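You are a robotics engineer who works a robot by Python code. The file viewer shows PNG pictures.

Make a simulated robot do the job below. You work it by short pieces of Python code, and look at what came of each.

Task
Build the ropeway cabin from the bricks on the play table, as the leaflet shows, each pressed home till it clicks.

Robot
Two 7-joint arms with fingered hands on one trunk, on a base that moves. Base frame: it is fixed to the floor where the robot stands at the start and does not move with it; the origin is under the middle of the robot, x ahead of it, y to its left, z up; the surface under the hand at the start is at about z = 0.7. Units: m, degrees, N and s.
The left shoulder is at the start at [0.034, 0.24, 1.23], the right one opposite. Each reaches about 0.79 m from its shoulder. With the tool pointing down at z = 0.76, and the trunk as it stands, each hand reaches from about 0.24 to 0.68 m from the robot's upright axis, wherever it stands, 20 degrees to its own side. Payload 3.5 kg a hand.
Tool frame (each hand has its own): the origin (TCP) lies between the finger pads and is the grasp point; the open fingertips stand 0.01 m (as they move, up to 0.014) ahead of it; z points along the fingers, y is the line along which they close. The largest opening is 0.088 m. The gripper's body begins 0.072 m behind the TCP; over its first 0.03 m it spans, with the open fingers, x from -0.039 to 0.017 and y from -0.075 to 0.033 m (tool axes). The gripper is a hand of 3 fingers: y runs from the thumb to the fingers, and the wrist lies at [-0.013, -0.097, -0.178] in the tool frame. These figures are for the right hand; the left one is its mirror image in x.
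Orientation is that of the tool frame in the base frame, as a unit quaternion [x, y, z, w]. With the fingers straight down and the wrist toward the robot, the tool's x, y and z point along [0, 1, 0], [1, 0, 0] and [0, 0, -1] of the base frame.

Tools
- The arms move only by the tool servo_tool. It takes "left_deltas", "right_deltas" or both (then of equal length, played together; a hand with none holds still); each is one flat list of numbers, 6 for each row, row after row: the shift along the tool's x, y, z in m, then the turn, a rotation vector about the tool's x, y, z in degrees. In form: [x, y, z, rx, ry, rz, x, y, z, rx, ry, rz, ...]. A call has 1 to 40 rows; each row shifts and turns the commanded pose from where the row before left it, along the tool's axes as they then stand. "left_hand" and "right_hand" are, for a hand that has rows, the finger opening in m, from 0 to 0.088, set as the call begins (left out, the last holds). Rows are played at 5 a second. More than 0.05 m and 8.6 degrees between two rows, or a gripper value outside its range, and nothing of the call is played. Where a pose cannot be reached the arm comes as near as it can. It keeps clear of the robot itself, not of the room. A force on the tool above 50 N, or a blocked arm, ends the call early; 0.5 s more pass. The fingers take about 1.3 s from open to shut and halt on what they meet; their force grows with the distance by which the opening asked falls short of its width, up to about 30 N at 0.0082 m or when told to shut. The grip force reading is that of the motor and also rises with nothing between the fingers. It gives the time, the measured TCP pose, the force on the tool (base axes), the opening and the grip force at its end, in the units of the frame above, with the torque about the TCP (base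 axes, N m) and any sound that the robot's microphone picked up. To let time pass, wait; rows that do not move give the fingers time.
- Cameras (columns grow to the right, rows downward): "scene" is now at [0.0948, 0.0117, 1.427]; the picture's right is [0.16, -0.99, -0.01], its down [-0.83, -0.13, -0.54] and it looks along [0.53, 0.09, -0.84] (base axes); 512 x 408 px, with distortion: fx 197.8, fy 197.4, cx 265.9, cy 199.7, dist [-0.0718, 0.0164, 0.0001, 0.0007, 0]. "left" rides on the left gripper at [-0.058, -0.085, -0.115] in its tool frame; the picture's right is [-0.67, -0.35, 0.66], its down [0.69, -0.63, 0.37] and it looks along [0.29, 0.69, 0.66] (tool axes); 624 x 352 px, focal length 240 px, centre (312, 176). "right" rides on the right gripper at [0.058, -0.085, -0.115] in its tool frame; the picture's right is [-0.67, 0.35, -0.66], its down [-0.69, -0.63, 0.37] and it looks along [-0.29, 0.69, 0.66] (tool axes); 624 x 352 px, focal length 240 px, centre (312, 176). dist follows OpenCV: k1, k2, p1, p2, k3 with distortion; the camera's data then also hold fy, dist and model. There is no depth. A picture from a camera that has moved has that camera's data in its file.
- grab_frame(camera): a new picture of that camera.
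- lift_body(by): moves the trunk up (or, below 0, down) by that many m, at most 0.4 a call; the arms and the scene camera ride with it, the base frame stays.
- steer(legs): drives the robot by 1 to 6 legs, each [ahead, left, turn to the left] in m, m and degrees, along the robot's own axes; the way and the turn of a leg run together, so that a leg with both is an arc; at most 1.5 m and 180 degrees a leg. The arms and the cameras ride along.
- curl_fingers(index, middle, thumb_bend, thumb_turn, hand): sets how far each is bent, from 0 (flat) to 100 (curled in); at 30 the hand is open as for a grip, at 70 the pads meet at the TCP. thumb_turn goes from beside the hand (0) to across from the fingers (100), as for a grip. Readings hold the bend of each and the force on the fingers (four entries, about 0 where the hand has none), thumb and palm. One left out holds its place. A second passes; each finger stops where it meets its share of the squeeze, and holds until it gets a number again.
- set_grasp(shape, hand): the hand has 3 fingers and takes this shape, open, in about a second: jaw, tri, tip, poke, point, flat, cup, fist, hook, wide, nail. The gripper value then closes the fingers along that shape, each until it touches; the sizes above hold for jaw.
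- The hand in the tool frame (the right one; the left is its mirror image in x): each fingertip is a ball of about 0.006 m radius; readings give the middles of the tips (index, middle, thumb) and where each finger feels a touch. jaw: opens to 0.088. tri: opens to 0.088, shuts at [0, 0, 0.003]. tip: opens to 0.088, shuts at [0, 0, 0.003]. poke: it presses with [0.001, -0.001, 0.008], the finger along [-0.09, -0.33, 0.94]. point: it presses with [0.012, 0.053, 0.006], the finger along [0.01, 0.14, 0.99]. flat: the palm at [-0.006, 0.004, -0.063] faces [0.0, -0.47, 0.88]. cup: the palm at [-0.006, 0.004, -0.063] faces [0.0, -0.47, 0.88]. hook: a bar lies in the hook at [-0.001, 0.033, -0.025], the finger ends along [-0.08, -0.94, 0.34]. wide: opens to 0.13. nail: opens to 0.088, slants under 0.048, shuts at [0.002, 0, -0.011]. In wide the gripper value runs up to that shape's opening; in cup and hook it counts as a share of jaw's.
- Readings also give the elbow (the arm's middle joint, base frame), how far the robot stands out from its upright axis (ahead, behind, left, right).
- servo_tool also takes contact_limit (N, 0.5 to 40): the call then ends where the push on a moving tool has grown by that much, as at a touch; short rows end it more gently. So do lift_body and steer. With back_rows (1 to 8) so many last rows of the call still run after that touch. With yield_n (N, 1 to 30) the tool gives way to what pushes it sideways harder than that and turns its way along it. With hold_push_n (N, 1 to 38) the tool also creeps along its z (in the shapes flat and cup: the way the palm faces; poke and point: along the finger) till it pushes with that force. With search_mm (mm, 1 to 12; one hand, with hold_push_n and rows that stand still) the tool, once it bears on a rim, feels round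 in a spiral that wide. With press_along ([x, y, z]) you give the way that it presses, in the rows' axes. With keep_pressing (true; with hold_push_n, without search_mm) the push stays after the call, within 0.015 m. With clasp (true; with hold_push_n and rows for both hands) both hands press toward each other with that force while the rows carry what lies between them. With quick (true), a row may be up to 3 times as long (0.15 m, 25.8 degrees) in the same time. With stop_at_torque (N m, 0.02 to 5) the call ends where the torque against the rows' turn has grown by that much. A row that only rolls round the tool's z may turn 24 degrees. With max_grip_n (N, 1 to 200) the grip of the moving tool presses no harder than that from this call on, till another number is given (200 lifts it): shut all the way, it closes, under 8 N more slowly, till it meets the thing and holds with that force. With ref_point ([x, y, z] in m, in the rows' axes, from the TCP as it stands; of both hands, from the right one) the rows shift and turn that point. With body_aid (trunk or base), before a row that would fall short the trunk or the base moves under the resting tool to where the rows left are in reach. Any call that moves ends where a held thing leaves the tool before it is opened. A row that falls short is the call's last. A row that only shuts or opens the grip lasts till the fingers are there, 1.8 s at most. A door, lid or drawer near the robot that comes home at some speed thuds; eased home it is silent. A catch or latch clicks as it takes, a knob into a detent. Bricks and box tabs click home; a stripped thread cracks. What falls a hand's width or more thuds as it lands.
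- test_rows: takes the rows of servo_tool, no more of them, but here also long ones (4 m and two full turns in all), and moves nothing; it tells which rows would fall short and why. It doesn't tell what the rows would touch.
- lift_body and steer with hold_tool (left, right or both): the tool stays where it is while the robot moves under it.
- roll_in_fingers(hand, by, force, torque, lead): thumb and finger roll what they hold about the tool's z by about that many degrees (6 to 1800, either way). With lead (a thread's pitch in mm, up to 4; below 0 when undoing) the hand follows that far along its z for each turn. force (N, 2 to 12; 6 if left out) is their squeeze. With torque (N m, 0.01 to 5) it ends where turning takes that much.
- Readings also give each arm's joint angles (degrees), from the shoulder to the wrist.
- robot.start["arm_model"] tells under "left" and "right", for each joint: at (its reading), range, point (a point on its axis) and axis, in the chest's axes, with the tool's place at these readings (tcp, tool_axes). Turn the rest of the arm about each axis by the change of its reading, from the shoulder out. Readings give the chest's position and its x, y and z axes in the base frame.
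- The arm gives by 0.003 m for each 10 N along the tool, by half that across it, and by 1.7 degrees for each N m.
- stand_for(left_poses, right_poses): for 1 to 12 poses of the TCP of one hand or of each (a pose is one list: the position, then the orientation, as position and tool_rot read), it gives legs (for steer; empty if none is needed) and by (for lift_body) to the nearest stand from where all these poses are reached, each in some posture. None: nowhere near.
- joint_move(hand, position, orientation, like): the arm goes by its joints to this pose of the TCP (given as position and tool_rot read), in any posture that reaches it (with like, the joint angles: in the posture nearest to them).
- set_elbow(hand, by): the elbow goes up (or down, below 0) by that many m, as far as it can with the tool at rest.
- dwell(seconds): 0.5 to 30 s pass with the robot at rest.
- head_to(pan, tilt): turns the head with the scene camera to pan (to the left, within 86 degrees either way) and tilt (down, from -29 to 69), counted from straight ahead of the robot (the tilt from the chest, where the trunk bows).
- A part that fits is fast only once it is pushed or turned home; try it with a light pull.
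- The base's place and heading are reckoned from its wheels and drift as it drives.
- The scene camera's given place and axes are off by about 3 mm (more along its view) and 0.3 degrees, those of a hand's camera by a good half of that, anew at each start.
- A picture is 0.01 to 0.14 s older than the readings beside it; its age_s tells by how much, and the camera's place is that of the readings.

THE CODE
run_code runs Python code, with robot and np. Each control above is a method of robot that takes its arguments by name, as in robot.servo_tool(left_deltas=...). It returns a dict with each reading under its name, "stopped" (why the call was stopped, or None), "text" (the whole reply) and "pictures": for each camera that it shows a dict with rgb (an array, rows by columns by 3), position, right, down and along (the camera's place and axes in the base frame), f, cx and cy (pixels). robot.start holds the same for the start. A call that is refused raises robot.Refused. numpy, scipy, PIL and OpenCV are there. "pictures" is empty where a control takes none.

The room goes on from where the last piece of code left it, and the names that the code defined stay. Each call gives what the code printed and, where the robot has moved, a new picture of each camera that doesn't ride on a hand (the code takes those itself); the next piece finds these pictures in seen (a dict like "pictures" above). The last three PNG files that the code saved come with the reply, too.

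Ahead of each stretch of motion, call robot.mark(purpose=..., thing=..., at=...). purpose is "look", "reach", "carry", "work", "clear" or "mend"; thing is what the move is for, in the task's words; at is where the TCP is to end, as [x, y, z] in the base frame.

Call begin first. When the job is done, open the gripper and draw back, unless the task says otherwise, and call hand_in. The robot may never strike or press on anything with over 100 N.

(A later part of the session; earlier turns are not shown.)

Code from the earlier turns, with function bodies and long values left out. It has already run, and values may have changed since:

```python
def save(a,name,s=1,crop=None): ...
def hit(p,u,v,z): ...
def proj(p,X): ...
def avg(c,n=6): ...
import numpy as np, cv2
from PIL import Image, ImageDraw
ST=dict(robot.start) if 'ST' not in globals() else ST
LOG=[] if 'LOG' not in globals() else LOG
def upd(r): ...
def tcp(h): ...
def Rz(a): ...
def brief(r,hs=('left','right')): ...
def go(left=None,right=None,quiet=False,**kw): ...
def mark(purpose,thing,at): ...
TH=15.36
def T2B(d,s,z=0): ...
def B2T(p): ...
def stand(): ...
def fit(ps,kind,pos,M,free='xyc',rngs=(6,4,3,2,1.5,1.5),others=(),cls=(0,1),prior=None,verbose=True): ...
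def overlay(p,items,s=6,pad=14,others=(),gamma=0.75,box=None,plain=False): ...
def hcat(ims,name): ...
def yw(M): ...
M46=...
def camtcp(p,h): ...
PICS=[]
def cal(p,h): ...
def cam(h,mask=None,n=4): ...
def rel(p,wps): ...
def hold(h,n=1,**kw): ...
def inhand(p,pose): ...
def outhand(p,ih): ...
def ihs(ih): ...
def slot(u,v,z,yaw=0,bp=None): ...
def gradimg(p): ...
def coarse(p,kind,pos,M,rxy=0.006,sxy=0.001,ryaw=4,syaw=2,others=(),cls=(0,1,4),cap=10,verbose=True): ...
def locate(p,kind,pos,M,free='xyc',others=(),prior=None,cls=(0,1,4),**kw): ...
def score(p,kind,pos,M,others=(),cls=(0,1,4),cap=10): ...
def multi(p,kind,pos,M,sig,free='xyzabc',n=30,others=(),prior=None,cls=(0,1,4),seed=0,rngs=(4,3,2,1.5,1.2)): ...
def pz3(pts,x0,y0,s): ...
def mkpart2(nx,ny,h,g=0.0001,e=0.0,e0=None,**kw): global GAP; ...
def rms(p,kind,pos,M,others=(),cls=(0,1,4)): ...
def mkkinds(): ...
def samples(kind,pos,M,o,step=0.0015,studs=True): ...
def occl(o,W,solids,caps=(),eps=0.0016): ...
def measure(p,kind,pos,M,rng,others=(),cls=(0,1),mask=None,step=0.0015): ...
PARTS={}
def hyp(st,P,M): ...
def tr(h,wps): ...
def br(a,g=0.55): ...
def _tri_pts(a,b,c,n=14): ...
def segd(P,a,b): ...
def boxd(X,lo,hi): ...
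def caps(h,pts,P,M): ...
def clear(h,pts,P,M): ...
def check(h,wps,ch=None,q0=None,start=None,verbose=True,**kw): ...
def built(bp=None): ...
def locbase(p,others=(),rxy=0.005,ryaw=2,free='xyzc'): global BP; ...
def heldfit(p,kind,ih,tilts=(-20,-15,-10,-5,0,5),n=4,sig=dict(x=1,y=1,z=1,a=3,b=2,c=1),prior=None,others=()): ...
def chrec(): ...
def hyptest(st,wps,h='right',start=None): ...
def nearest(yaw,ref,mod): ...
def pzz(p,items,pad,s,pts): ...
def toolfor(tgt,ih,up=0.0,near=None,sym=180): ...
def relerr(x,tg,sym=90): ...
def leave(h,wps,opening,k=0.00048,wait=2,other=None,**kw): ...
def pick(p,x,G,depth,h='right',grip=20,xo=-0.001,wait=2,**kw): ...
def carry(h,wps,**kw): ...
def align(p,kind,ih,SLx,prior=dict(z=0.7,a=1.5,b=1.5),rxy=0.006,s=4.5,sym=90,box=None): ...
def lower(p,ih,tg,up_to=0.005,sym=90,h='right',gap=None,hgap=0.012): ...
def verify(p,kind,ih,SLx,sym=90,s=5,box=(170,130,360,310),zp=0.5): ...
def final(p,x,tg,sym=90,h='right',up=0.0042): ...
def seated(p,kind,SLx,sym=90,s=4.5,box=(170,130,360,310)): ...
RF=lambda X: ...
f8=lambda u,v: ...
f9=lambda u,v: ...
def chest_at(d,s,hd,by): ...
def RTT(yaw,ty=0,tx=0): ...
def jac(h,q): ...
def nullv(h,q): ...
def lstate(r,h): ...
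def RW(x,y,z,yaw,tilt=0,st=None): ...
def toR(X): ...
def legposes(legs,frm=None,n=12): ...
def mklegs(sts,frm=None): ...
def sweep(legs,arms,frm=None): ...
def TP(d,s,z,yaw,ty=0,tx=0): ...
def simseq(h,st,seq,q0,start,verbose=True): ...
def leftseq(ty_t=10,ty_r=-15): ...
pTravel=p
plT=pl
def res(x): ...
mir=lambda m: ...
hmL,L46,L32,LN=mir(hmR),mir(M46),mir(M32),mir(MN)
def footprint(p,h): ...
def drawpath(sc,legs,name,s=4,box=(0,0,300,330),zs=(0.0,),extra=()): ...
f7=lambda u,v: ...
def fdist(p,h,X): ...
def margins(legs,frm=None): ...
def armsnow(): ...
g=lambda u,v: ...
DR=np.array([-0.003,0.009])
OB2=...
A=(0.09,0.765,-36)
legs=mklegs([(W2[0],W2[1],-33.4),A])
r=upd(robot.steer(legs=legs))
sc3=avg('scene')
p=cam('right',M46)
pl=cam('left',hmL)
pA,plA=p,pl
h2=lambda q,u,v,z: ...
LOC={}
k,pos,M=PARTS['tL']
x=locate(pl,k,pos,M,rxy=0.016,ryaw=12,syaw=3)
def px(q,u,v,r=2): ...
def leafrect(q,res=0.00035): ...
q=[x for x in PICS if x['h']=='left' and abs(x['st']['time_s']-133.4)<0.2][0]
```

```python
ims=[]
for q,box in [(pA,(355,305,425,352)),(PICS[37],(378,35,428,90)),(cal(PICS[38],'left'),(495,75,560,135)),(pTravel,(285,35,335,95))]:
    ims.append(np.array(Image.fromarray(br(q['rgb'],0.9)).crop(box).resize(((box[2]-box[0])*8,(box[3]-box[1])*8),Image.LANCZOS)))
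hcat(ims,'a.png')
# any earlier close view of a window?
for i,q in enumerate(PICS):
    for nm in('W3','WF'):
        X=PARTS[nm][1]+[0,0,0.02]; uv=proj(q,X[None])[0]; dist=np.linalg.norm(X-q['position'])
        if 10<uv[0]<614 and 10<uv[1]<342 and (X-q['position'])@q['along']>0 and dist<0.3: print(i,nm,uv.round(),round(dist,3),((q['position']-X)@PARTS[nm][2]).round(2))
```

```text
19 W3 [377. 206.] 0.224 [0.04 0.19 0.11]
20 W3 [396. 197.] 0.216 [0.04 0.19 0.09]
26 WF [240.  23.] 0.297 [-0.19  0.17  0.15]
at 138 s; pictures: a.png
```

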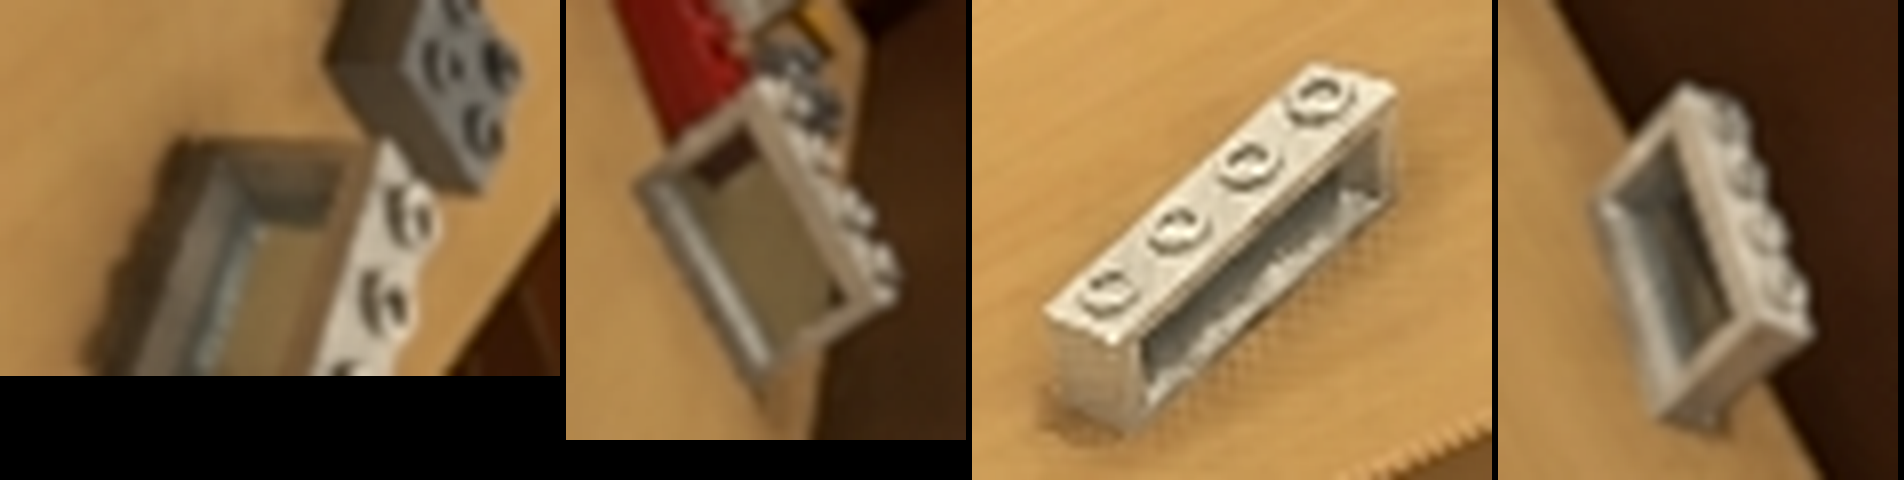

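```python
def TT(nm): x=LOC[nm]; return B2T(x[1])[:2]
tl,l1,gl,rb=TT('tL'),TT('L1'),TT('gL'),TT('rB')
STG=dict(tL=(0.15,0.125),L1=(0.15,0.22),gL=(0.06,0.21))
def leftseq(ty_t=0,ty_r=-15):
    return [('tL',[TP(0.5,0.37,0.79,-65,ty_t),TP(*tl,0.745,-59,ty_t),TP(*tl,0.70,-59,ty_t)]),
     ('st',[TP(*tl,0.75,-59,ty_t),TP(0.45,0.37,0.765,-70,ty_t),TP(0.25,0.34,0.765,-95,ty_t),TP(*STG['tL'],0.74,-115,ty_t),TP(*STG['tL'],0.70,-115,ty_t)]),
     ('L1',[TP(*STG['tL'],0.76,-115),TP(0.25,0.34,0.78,-85),TP(0.47,0.33,0.78,-45),TP(*l1,0.77,-29.4),TP(*l1,0.73,-29.4)]),
     ('st',[TP(*l1,0.775,-29.4),TP(0.47,0.34,0.78,-45),TP(0.25,0.34,0.78,-95),TP(*STG['L1'],0.76,-118),TP(*STG['L1'],0.73,-118)]),
     ('gL',[TP(*STG['L1'],0.77,-118),TP(0.25,0.35,0.78,-85),TP(0.5,0.31,0.77,-40),TP(*gl,0.75,-25.8,0,-4),TP(*gl,0.717,-25.8,0,-4)]),
     ('st',[TP(*gl,0.75,-25.8,0,-4),TP(0.5,0.31,0.77,-40),TP(0.25,0.35,0.78,-95),TP(*STG['gL'],0.76,-115,0,-4),TP(*STG['gL'],0.717,-115,0,-4)]),
     ('rB',[TP(*STG['gL'],0.77,-115),TP(0.25,0.36,0.78,-85),TP(0.53,0.3,0.77,-55,ty_r),TP(*rb,0.75,-49.2,ty_r),TP(*rb,0.717,-49.2,ty_r)])]
for st in [(0.15,0.70,-88,-0.10),(0.18,0.70,-88,-0.10),(0.17,0.70,-83,-0.10)]:
    print('---',st)
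    v=toR(tcp('left')[0]); s0=RW(*v,-10,0,st=st)
    o=simseq('left',st,leftseq(),np.array(ST['left_joint angles']),s0)
```

```text
--- (0.15, 0.7, -88, -0.1)
tL     e 0.000 {'leaf': (0.097, 'palm'), 'sill': (0.139, 'wr'), 'wall': (0.016, 'palm')} [-11.  19.  12. 118.  30. -80.  49.] el [0.49 0.73 0.85] reach 0.35
st     e 0.000 {'leaf': (0.068, 'wr'), 'sill': (0.142, 'fore'), 'wall': (0.016, 'palm')} [ 45.   1. -27.  65.  29. -67.  30.] el [0.36 0.45 0.89] reach 0.53
L1     e 0.000 {'leaf': (0.061, 'cam'), 'sill': (0.093, 'fore'), 'wall': (0.053, 'palm')} [  12.    2.   12.  110.    7. -107.   80.] el [0.41 0.6  0.82] reach 0.38
st     e 0.000 {'leaf': (0.061, 'cam'), 'sill': (0.09, 'fore'), 'wall': (0.053, 'palm')} [ 29.   3. -31.  95.  30. -85.  36.] el [0.38 0.52 0.84] reach 0.44
gL     e 0.000 {'leaf': (0.038, 'cam'), 'sill': (0.077, 'fore'), 'wall': (0.014, 'palm')} [ 25.  10.  12.  88.   3. -97.  85.] el [0.44 0.53 0.84] reach 0.46
st     e 0.000 {'leaf': (0.038, 'cam'), 'sill': (0.077, 'fore'), 'wall': (0.014, 'palm')} [ 36.  -6. -39.  79.  16. -75.  47.] el [0.33 0.5  0.86] reach 0.49
rB     e 0.000 {'leaf': (0.029, 'cam'), 'sill': (0.051, 'fore'), 'wall': (0.043, 'wr')} [ 30.  19.   8.  77.  23. -73.  64.] el [0.48 0.5  0.87] reach 0.50
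--- (0.18, 0.7, -88, -0.1)
tL     e 0.000 {'leaf': (0.096, 'palm'), 'sill': (0.139, 'wr'), 'wall': (0.016, 'palm')} [-11.  19.   7. 121.  26. -82.  54.] el [0.52 0.73 0.85] reach 0.34
st     e 0.000 {'leaf': (0.068, 'wr'), 'sill': (0.142, 'fore'), 'wall': (0.016, 'palm')} [ 48.  -2. -30.  60.  27. -65.  33.] el [0.37 0.44 0.9 ] reach 0.54
L1     e 0.000 {'leaf': (0.061, 'cam'), 'sill': (0.093, 'fore'), 'wall': (0.053, 'palm')} [  12.   -0.    8.  111.    5. -108.   83.] el [0.42 0.6  0.82] reach 0.38
st     e 0.000 {'leaf': (0.061, 'cam'), 'sill': (0.09, 'fore'), 'wall': (0.053, 'palm')} [ 32.   0. -34.  91.  28. -85.  40.] el [0.4  0.51 0.85] reach 0.45
gL     e 0.000 {'leaf': (0.038, 'cam'), 'sill': (0.077, 'fore'), 'wall': (0.014, 'palm')} [  25.    7.    9.   90.    1. -100.   88.] el [0.46 0.53 0.84] reach 0.46
st     e 0.000 {'leaf': (0.038, 'cam'), 'sill': (0.077, 'fore'), 'wall': (0.014, 'palm')} [ 40.  -8. -42.  73.  15. -73.  51.] el [0.34 0.48 0.87] reach 0.51
rB     e 0.000 {'leaf': (0.029, 'cam'), 'sill': (0.05, 'fore'), 'wall': (0.043, 'wr')} [ 30.  17.   4.  79.  22. -75.  69.] el [0.5  0.5  0.86] reach 0.49
--- (0.17, 0.7, -83, -0.1)
tL     e 0.000 {'leaf': (0.114, 'palm'), 'sill': (0.139, 'wr'), 'wall': (0.016, 'palm')} [ -6.  19.   4. 117.  27. -83.  53.] el [0.51 0.73 0.84] reach 0.35
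st     e 0.000 {'leaf': (0.068, 'wr'), 'sill': (0.142, 'fore'), 'wall': (0.016, 'palm')} [ 52.  -5. -33.  53.  29. -61.  30.] el [0.36 0.44 0.91] reach 0.55
L1     e 0.000 {'leaf': (0.061, 'cam'), 'sill': (0.093, 'fore'), 'wall': (0.053, 'palm')} [  16.    0.    4.  107.    5. -108.   83.] el [0.42 0.6  0.83] reach 0.40
st     e 0.000 {'leaf': (0.061, 'cam'), 'sill': (0.09, 'fore'), 'wall': (0.053, 'palm')} [ 35.  -1. -37.  87.  29. -82.  38.] el [0.39 0.51 0.86] reach 0.47
gL     e 0.000 {'leaf': (0.038, 'cam'), 'sill': (0.077, 'fore'), 'wall': (0.014, 'palm')} [ 29.   8.   5.  84.   1. -98.  89.] el [0.46 0.54 0.85] reach 0.47
st     e 0.000 {'leaf': (0.038, 'cam'), 'sill': (0.077, 'fore'), 'wall': (0.014, 'palm')} [ 43. -11. -45.  68.  16. -70.  50.] el [0.34 0.49 0.88] reach 0.52
rB     e 0.000 {'leaf': (0.029, 'cam'), 'sill': (0.051, 'fore'), 'wall': (0.043, 'wr')} [ 35.  16.  -0.  72.  21. -72.  68.] el [0.5  0.5  0.88] reach 0.51
at 138 s; pictures: none, as the robot has not moved
```

```python
OB2={k:(v[0],v[1]+0.004) for k,v in OB2.items()}
B=(0.14,0.70,-88)
legs=mklegs([B]); print(np.round(legs,3).tolist()); margins(legs); sweep(legs,armsnow())
assert min(fdist(p_,h_,X) for X in OB2.values() for p_,h_ in legposes(legs,n=30))>0.025
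mark('reach','yellow tile',RW(0.38,0.16,0.81,0,st=B)[0])
r=upd(robot.steer(legs=legs)); print(r['stopped'],r['time_s'],r.get('heard')); print(stand())
r=upd(robot.set_grasp(shape='nail',hand='left')); brief(r,['left']); print(ST['left_fingertips'])
sc4=avg('scene'); save(br(sc4['rgb'],0.7),'s.png',2.5)
pl=cam('left',hmL); save(br(pl['rgb'],0.7),'l.png',2)
```

```text
[[0.082, 0.008, -51.44]]
seat (0.219, [0.1, 0.76, -38.27])
cleg (0.246, [0.1, 0.76, -38.27])
tleg (0.026, [0.13, 0.72, -74.28])
tleg2 (0.072, [0.13, 0.72, -74.28])
tleg3 (0.028, [0.13, 0.74, -62.28])
str1 (0.041, [0.14, 0.7, -88.0])
str2 (0.057, [0.14, 0.7, -88.0])
('left', 'leaf') (0.1, 'palm', (0.14, 0.7, -88.0))
('left', 'table') (0.166, 'fore', (0.14, 0.7, -88.0))
('left', 'sill') (0.196, 'wr', (0.14, 0.71, -79.43))
('left', 'wall') (0.095, 'palm', (0.1, 0.76, -40.85))
('right', 'leaf') (0.131, 'palm', (0.1, 0.76, -40.85))
('right', 'table') (0.196, 'wr', (0.1, 0.76, -40.85))
('right', 'sill') (0.344, 'palm', (0.1, 0.76, -40.85))
('right', 'wall') (0.389, 'palm', (0.1, 0.76, -40.85))
None 140.5 None
[  0.143   0.699 -88.86 ]
t 141.4 stopped None {}
  left [0.4958 0.4686 0.8102] yaw -83.8 z [ 0.002  0.    -1.   ] F [0.6, -0.1, 0.0] M [0.01, 0.01, -0.01] op 0.0861 g 0.1 ff [0.0, 0.1, 0.0, 0.1, 0.0, 0.0]
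[[-0.0003, 0.0478, 0.0019], [0.0082, -0.0014, -0.0351], [0.0, -0.0499, 0.0008]]
0.7961521522671569
at 141 s; pictures: scene, s.png, l.png
```

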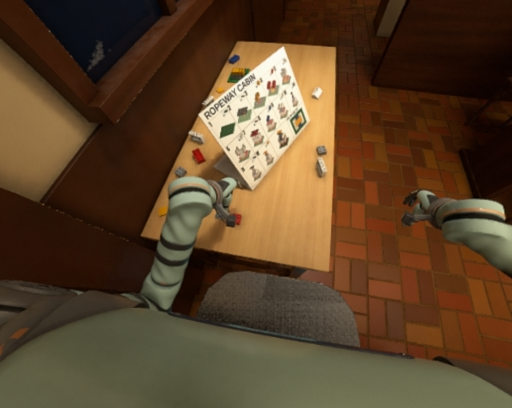

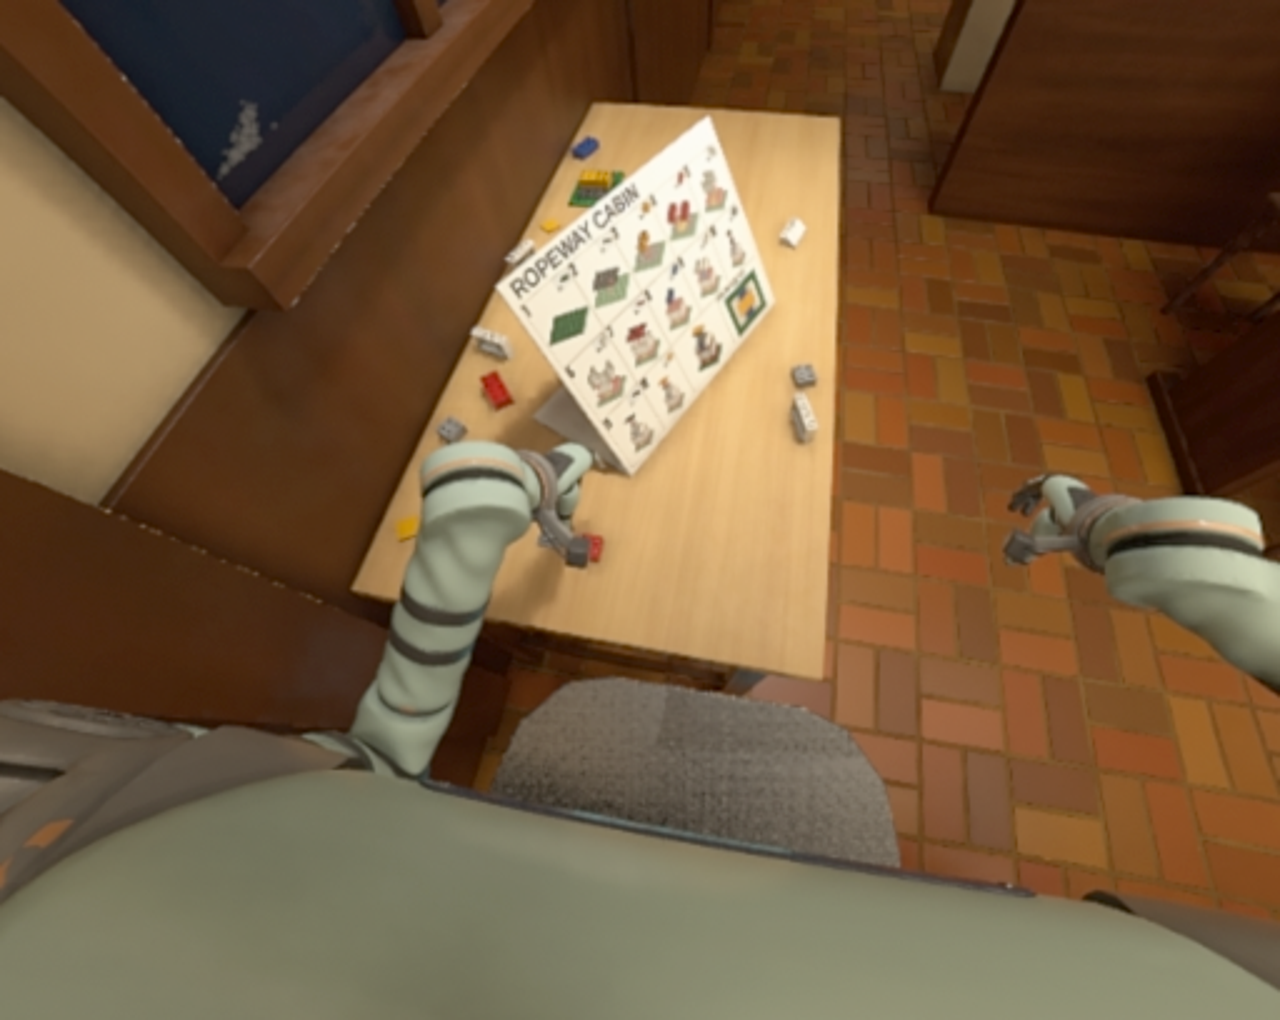

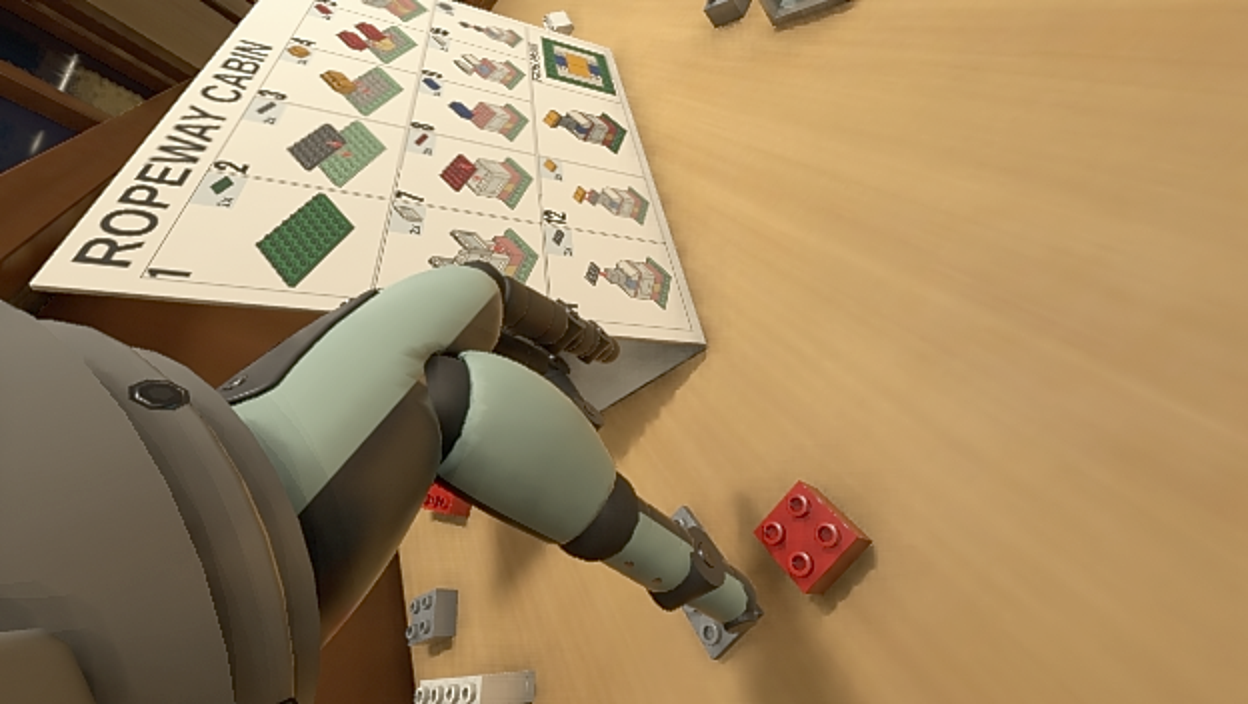

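```python
for r in LOG:
    if r.get('right_shape')=='nail':
        print(r['time_s'],r['right_position'],'op',r['right_opening'],'g',r['right_gripper_force'],'F',r['right_ft_force'],'ff',r['right_finger forces'][0],r['right_finger forces'][4],'tips',r['right_fingertips'][0],r['right_fingertips'][2],r['stopped'])
for i,q in enumerate(PICS):
    if q['st'].get('right_shape')=='nail' and q['h']=='right': print(i,q['st']['time_s'],end='; ')
print()
print('BL',h2(pl,706,347,0.7),'BR',h2(pl,610,48,0.7))
for z in (0.96,0.966,0.972): print('TL',h2(pl,30,287,z),B2T(hit(sc4,*g(497,287),z)).round(4),B2T(hit(sc3,*g(1038,287),z)).round(4))
x=locate(pl,*LOC['gL'],rxy=0.008,ryaw=4); print(B2T(x[0]),B2T(LOC['gL'][1]))
```

```text
22.2 [0.596, -0.3893, 0.7206] op 0.0775 g 0.1 F [0.0, 0.7, 0.4] ff 0.0 0.1 tips [0.0001, 0.0483, 0.0026] [-0.0001, -0.0482, 0.0014] None
23.6 [0.596, -0.3893, 0.7206] op 0.0405 g 0.1 F [0.0, 0.8, 0.6] ff 0.0 0.0 tips [0.0012, 0.025, -0.011] [-0.0005, -0.0282, -0.0113] None
24.7 [0.5983, -0.3883, 0.6972] op 0.0419 g 0.1 F [0.8, 0.1, 0.1] ff 0.0 0.1 tips [0.0012, 0.0279, -0.0111] [-0.0001, -0.0266, -0.0109] None
25.6 [0.5977, -0.3884, 0.6955] op 0.0419 g 0.2 F [1.9, -0.3, 2.2] ff 1.2 0.5 tips [-0.0004, 0.0264, -0.011] [-0.0001, -0.0266, -0.0109] None
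26.5 [0.5978, -0.3883, 0.6955] op 0.0281 g 5.4 F [0.7, -0.1, 3.1] ff 4.3 1.7 tips [0.0006, 0.0188, -0.0094] [0.0007, -0.0215, -0.011] None
27.7 [0.5993, -0.3869, 0.7214] op 0.0255 g 5.7 F [-0.3, -0.9, -0.7] ff 6.5 6.7 tips [0.0022, 0.0184, -0.0104] [0.0021, -0.0207, -0.0104] None
31.6 [0.9008, -0.233, 0.7172] op 0.0246 g 6.0 F [0.9, -0.2, -0.4] ff 8.0 6.0 tips [0.0022, 0.0184, -0.0104] [0.001, -0.0202, -0.0109] None
33.4 [0.9107, -0.234, 0.715] op 0.01 g 0.1 F [0.1, 0.2, -0.7] ff 0.2 0.0 tips [0.0035, 0.0079, -0.0104] [0.0017, -0.0131, -0.01] stopped in row 6 (right hand): the held thing left the tool; the commanded pose is now the measured one
35.1 [0.9112, -0.2334, 0.7394] op 0.0 g 5.6 F [0.2, -0.9, 0.1] ff 0.1 0.0 tips [0.0029, 0.0025, -0.0109] [0.0018, -0.0064, -0.0119] None
61.8 [0.8246, 0.0679, 0.7235] op 0.0791 g 0.0 F [-0.6, 0.3, 0.2] ff 0.0 0.0 tips [0.0001, 0.0471, 0.0028] [0.0, -0.049, 0.0007] None
65.0 [0.8171, 0.0786, 0.7173] op 0.0438 g 0.0 F [-0.3, 0.1, -0.5] ff 0.0 0.1 tips [0.0001, 0.0278, -0.0109] [0.0016, -0.0283, -0.012] None
65.8 [0.8147, 0.079, 0.6982] op 0.0438 g 0.2 F [-0.7, 0.3, 0.1] ff 0.0 0.0 tips [0.0001, 0.0278, -0.0109] [0.0016, -0.0283, -0.012] None
67.0 [0.8152, 0.0798, 0.695] op 0.0438 g 0.1 F [0.1, -0.6, 1.7] ff 0.7 0.4 tips [0.0004, 0.0273, -0.0108] [0.0002, -0.0273, -0.0124] None
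68.7 [0.8165, 0.0801, 0.6957] op 0.0279 g 4.7 F [1.3, 0.0, 2.4] ff 6.1 4.5 tips [0.0016, 0.0189, -0.0114] [0.0013, -0.0211, -0.0121] None
72.8 [0.8777, -0.2405, 0.7203] op 0.0251 g 4.5 F [0.8, 0.4, 0.7] ff 5.2 4.7 tips [0.0018, 0.0184, -0.0102] [0.0006, -0.0215, -0.0106] None
74.4 [0.879, -0.241, 0.7109] op 0.0251 g 4.3 F [1.2, 0.1, 2.1] ff 9.8 5.6 tips [0.0018, 0.0184, -0.0102] [0.0006, -0.0215, -0.0106] None
77.0 [0.8809, -0.2457, 0.7403] op 0.0386 g 0.1 F [0.0, 0.1, -0.3] ff 0.0 0.0 tips [0.0015, 0.0243, -0.0099] [0.0005, -0.0264, -0.0105] None
5 23.6; 6 26.5; 7 27.7; 8 31.6; 9 33.4; 19 65.0; 20 68.7; 21 72.8; 22 74.4; 
BL [0.2819 0.2174 0.7   ] BR [ 0.096  -0.1817  0.7   ]
TL [0.3927 0.1987 0.96  ] [0.4144 0.1592 0.96  ] [0.4197 0.1526 0.96  ]
TL [0.4169 0.1583 0.966 ] [0.41   0.1659 0.966 ] [0.4162 0.1617 0.966 ]
TL [0.4411 0.118  0.972 ] [0.4055 0.1727 0.972 ] [0.4128 0.1708 0.972 ]
coarse b22 score 0.55 shift [-3. -8.] yaw 0.0
b22 pos [0.7847 0.4078 0.7   ] yaw -10.67 up [0. 0.] moved [1.4 0.6 0. ] n 180 med 0.15 in 0.99
[0.56963852 0.18536921 0.7       ] [0.57317965 0.19211911 0.7       ]
at 141 s; pictures: none, as the robot has not moved
```

```python
sh=T2B(-0.002,-0.0065)-T2B(0,0)
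LOC={k:(v[0],v[1]+sh,Rz(-0.3)@v[2]) for k,v in LOC.items()}
tl=TT('tL'); print(tl)
wps=[TP(0.50,0.355,0.785,-68,3),TP(tl[0]-0.004,tl[1]+0.002,0.722,-59.5,5)]
q,e,w=check('left',wps)
mark('reach','yellow tile',T2B(*tl,0.697))
r=go(left=wps,left_hand=0.044)
print(B2T(ST['left_elbow']).round(3),ST['left_fingertips'])
p=cam('left',LN); save(br(p['rgb'],0.8),'l.png',2)
x=locate(p,*LOC['tL'],rxy=0.008,ryaw=6); print(B2T(x[0]),yw(x[1])-TH); x2=fit(p,'tile',*x,free='xyzc',rngs=(1.5,1.2),cls=(0,1,4))
save(overlay(p,[('tile',*x)],8,pad=25),'a.png')
```

```text
[0.57393446 0.3486982 ]
check left ikerr 0.0002 {'leaf': (0.094, 'palm'), 'table': (0.088, 'wr'), 'sill': (0.136, 'wr'), 'wall': (0.026, 'palm')} q [ -9.  21.  12. 121.  30. -88.  52.] elbow [0.492 0.715 0.851]
t 144.5 stopped None {"left joints allow a turn about the tool's z of": [290.0, -70.0]}
  left [0.7413 0.5683 0.7207] yaw -44.1 z [ 0.055  0.065 -0.996] F [-0.2, -0.2, 0.1] M [-0.03, 0.0, -0.03] op 0.0427 g 0.1 ff [0.0, 0.0, 0.0, 0.0, 0.0, 0.0]
   err mm [ 0.2  1.  -1.3] deg [ 0.12  0.32 -0.01] q [-9.5, 21.8, 11.7, 121.2, 30.4, -88.1, 53.1] n 10
[0.498 0.717 0.855] [[-0.0013, 0.0271, -0.0099], [0.008, -0.003, -0.0386], [-0.0004, -0.0287, -0.0108]]
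coarse tile score 0.56 shift [0. 2.] yaw 0.0
tile pos [0.7458 0.5681 0.7   ] yaw 45.07 up [0. 0.] moved [ 0.3 -0.3  0. ] n 79 med 0.16 in 0.94
[0.57468793 0.35026556 0.7       ] 29.71210457637965
tile pos [0.7446 0.5683 0.7018] yaw 45.31 up [0. 0.] moved [-1.3  0.2  1.8] n 79 med 0.06 in 0.94
at 144 s; pictures: scene, l.png, a.png
```

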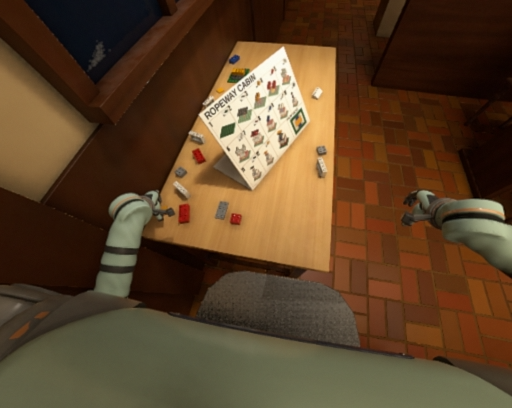

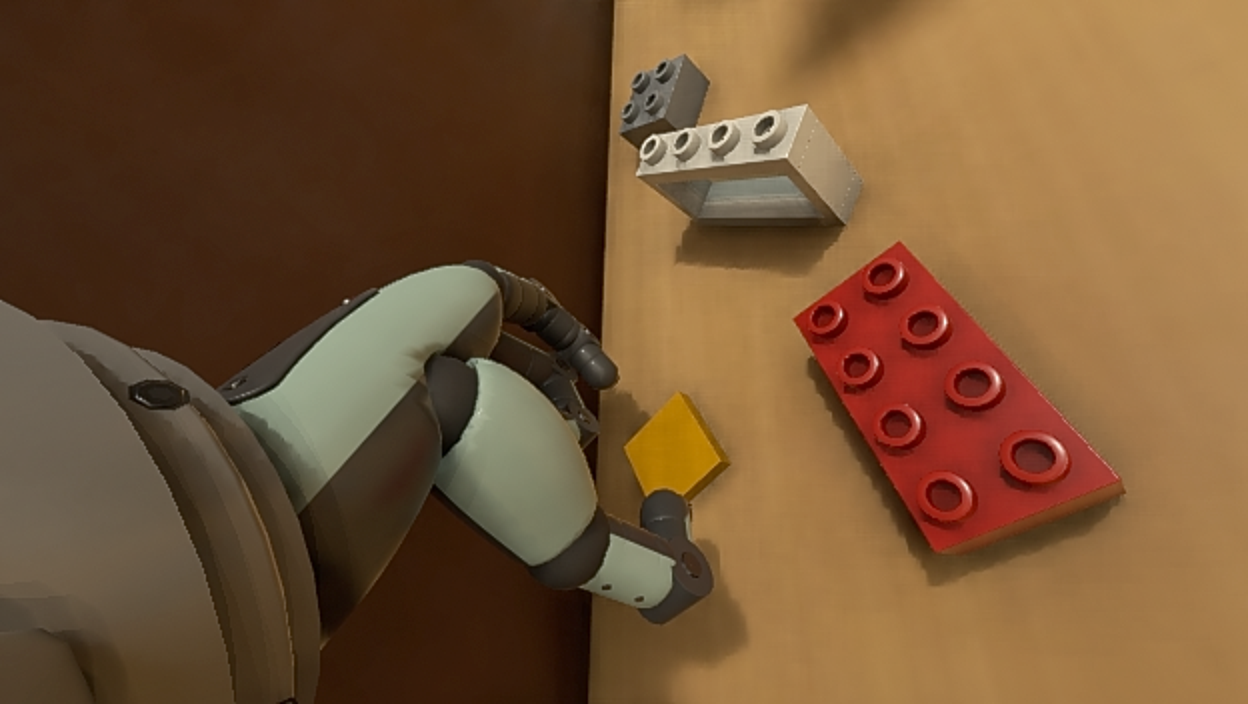

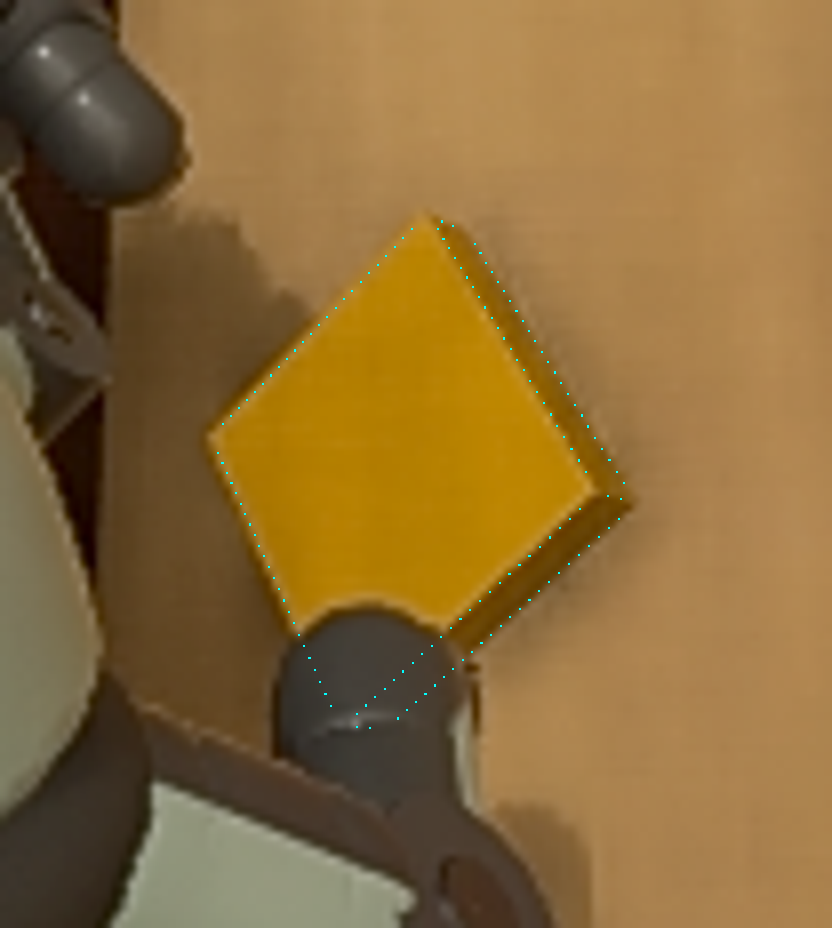

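```python
pT=p; LOC['tL']=('tile',*x)
for nm in('L1','rA','gL'):
    y=locate(p,*LOC[nm],rxy=0.005,ryaw=4,others=[LOC[k] for k in('L1','rA','gL') if k!=nm]); LOC[nm]=(LOC[nm][0],*y); print(nm,B2T(y[0]).round(4),round(yw(y[1])-TH,1))
def nailpick(p,x,G,h,grip=5,zt=0.6975,n=3):
    sx=1 if h=='right' else -1
    c=x[0]+[0,0,0.003]-G@np.array([0.0013*sx,-0.001,-0.008]); c[2]=zt
    wps=rel(p,[(c+[0,0,0.010],G),(c,G)])
    go(**{h:wps},vmax=0.012,amax=0.006,blend=0.004)
    hold(h,2,hold_push_n=3)
    r=hold(h,n,hold_push_n=3,max_grip_n=grip,**{h+'_hand':0.0}); print(ST[h+'_fingertips']); return r
Gt=RTT(yw(x[1])-TH-90,5)
mark('reach','yellow tile',x[0])
r=nailpick(p,x,Gt,'left')
p=cam('left',LN); save(br(p['rgb'],0.8),'l.png',5,crop=(230,130,430,330))
```

```text
coarse win score 0.63 shift [-2. -1.] yaw 0.0
win pos [0.7221 0.4735 0.7   ] yaw -14.90 up [0. 0.] moved [-0.5  0.1  0. ] n 242 med 0.28 in 0.95
L1 [0.5268 0.2653 0.7   ] -30.3
coarse b24 score 0.66 shift [-3.  1.] yaw 0.0
b24 pos [0.6661 0.5453 0.7   ] yaw -55.82 up [0. 0.] moved [ 0.4 -0.1  0. ] n 243 med 0.22 in 0.88
rA [0.4918 0.3494 0.7   ] -71.2
coarse b22 score 0.57 shift [-5.  0.] yaw 0.0
b22 pos [0.7823 0.4073 0.7   ] yaw -9.91 up [0. 0.] moved [ 1.2 -1.1  0. ] n 144 med 0.17 in 0.99
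gL [0.5672 0.1856 0.7   ] -25.3
t 145.6 stopped None {"left joints allow a turn about the tool's z of": [290.0, -70.0]}
  left [0.7477 0.5701 0.6967] yaw -44.7 z [ 0.066  0.064 -0.996] F [-0.1, 0.2, 0.3] M [0.03, -0.03, 0.0] op 0.0427 g 0.1 ff [0.0, 0.1, 0.0, 0.0, 0.1, 0.0]
   err mm [-0.4 -0.1  0.2] deg [ 0.19 -0.36  0.2 ] q [-10.1, 22.4, 10.5, 116.6, 27.1, -81.0, 51.1] n 4
t 146.4 stopped None {'left_mean force': [-0.18, -0.28, 1.14], 'left_touch': [[-0.0027, 0.0245, -0.0041], None, None], 'right_mean force': [-0.23, 0.24, 0.03], "left joints allow a turn about the tool's z of": [290.0, -70.0]}
  left [0.7471 0.5689 0.6954] yaw -44.7 z [ 0.07   0.062 -0.996] F [0.1, -1.3, 2.5] M [-0.07, -0.06, -0.04] op 0.0428 g 0.0 ff [2.0, 0.0, 0.0, 0.0, 0.0, 0.1]
t 148.1 stopped None {'left_mean force': [0.36, 0.18, 2.64], 'left_touch': [[-0.0024, 0.0154, -0.0066], None, [0.0003, -0.0172, -0.0083]], 'right_mean force': [-0.11, 0.03, 0.05], "left joints allow a turn about the tool's z of": [290.0, -70.0]}
  left [0.7475 0.5692 0.695 ] yaw -44.7 z [ 0.069  0.063 -0.996] F [0.3, 1.4, 4.5] M [-0.03, 0.0, 0.04] op 0.0271 g 5.5 ff [8.1, 0.1, 0.0, 0.1, 7.1, 0.1]
[[-0.0016, 0.0187, -0.0116], [0.0069, -0.0029, -0.045], [-0.0014, -0.0202, -0.0106]]
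at 148 s; pictures: scene, l.png
```

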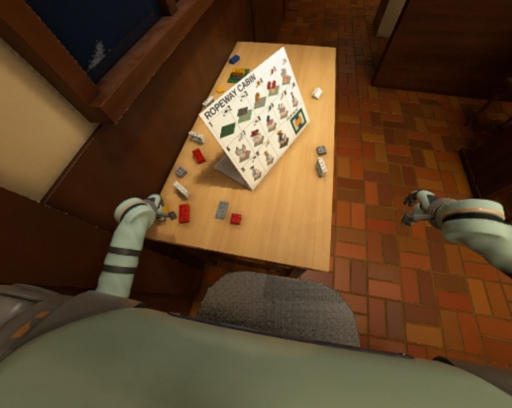

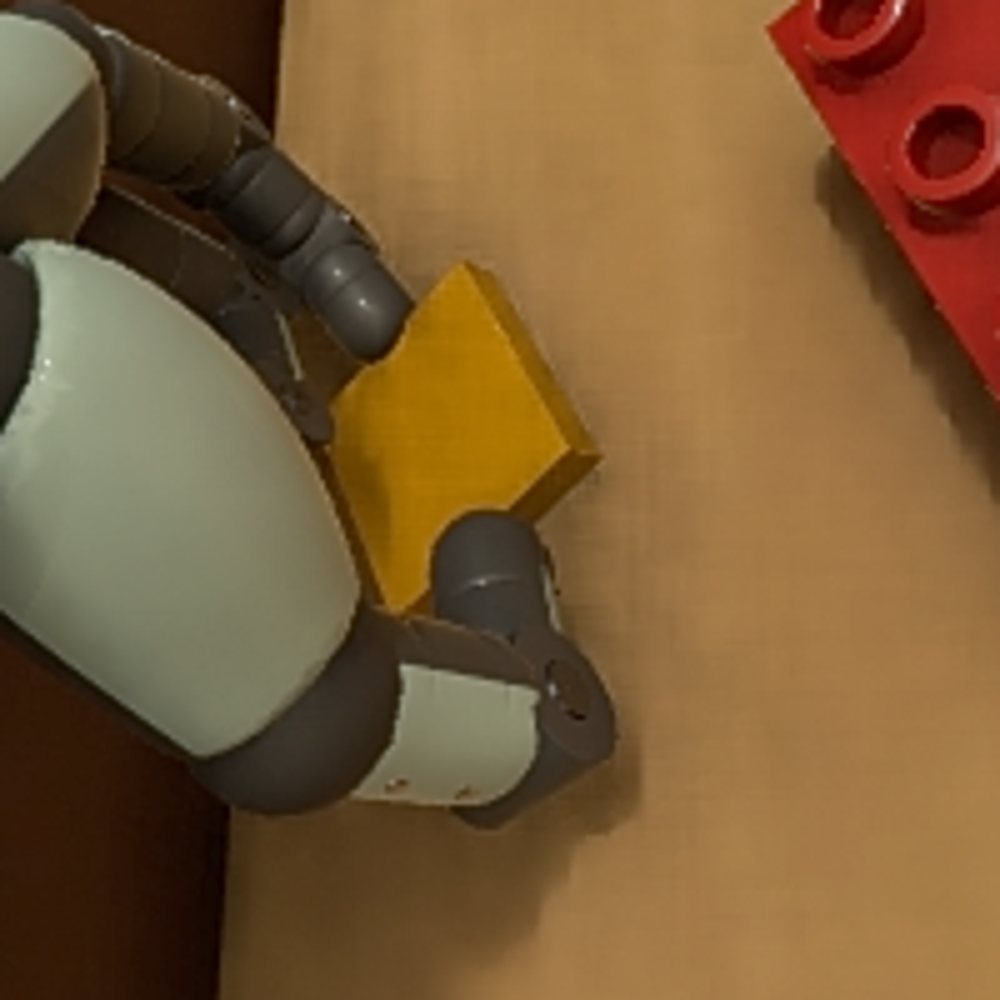

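```python
P,M=tcp('left')
st_=STG['tL']=(0.145,0.118)
wps=[(P+[0,0,0.035],M),TP(0.50,0.365,0.752,-66,5),TP(0.27,0.33,0.752,-95,3),TP(st_[0],st_[1]+0.005,0.73,-116,0),TP(*st_,0.6990,-116,0)]
mark('carry','yellow tile',wps[-1][0])
r=carry('left',wps,vmax=0.045,amax=0.011,blend=0.025)
p=cam('left',LN,n=1); pq=p
if ST['left_opening']>0.02 and not r['stopped']:
    P,M=tcp('left'); mark('clear','yellow tile',P+[0,0,0.035])
    r=leave('left',[(P+[0,0,0.035],M)],0.044,wait=2)
p=cam('left',LN); save(br(p['rgb'],0.8),'l.png',2); save(br(pq['rgb'],0.8),'a.png',4,crop=(230,130,430,330))
```

```text
check left ikerr 0.0002 {'leaf': (0.069, 'wr'), 'table': (0.064, 'wr'), 'sill': (0.144, 'fore'), 'wall': (0.02, 'palm')} q [ 46.   3. -27.  63.  31. -65.  28.] elbow [0.353 0.441 0.895]
t 151.5 stopped stopped in row 15 (left hand): the held thing left the tool; the commanded pose is now the measured one {"left joints allow a turn about the tool's z of": [160.0, -40.0], 'stopped in row 15 (left hand)': 'the held thing left the tool; the commanded pose is now the measured one'}
  left [0.417  0.3295 0.7406] yaw -92.6 z [ 0.024  0.001 -1.   ] F [-0.1, -1.1, -0.1] M [0.05, -0.01, 0.03] op 0.0113 g 0.0 ff [0.0, 0.1, 0.1, 0.0, 0.0, 0.1]
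   err mm [24.  99.2 41.6] deg [-0.01 -1.38  8.  ] q [30.1, 12.5, -32.3, 100.1, 32.5, -90.3, 51.4] n 18
at 152 s; pictures: scene, l.png, a.png
```

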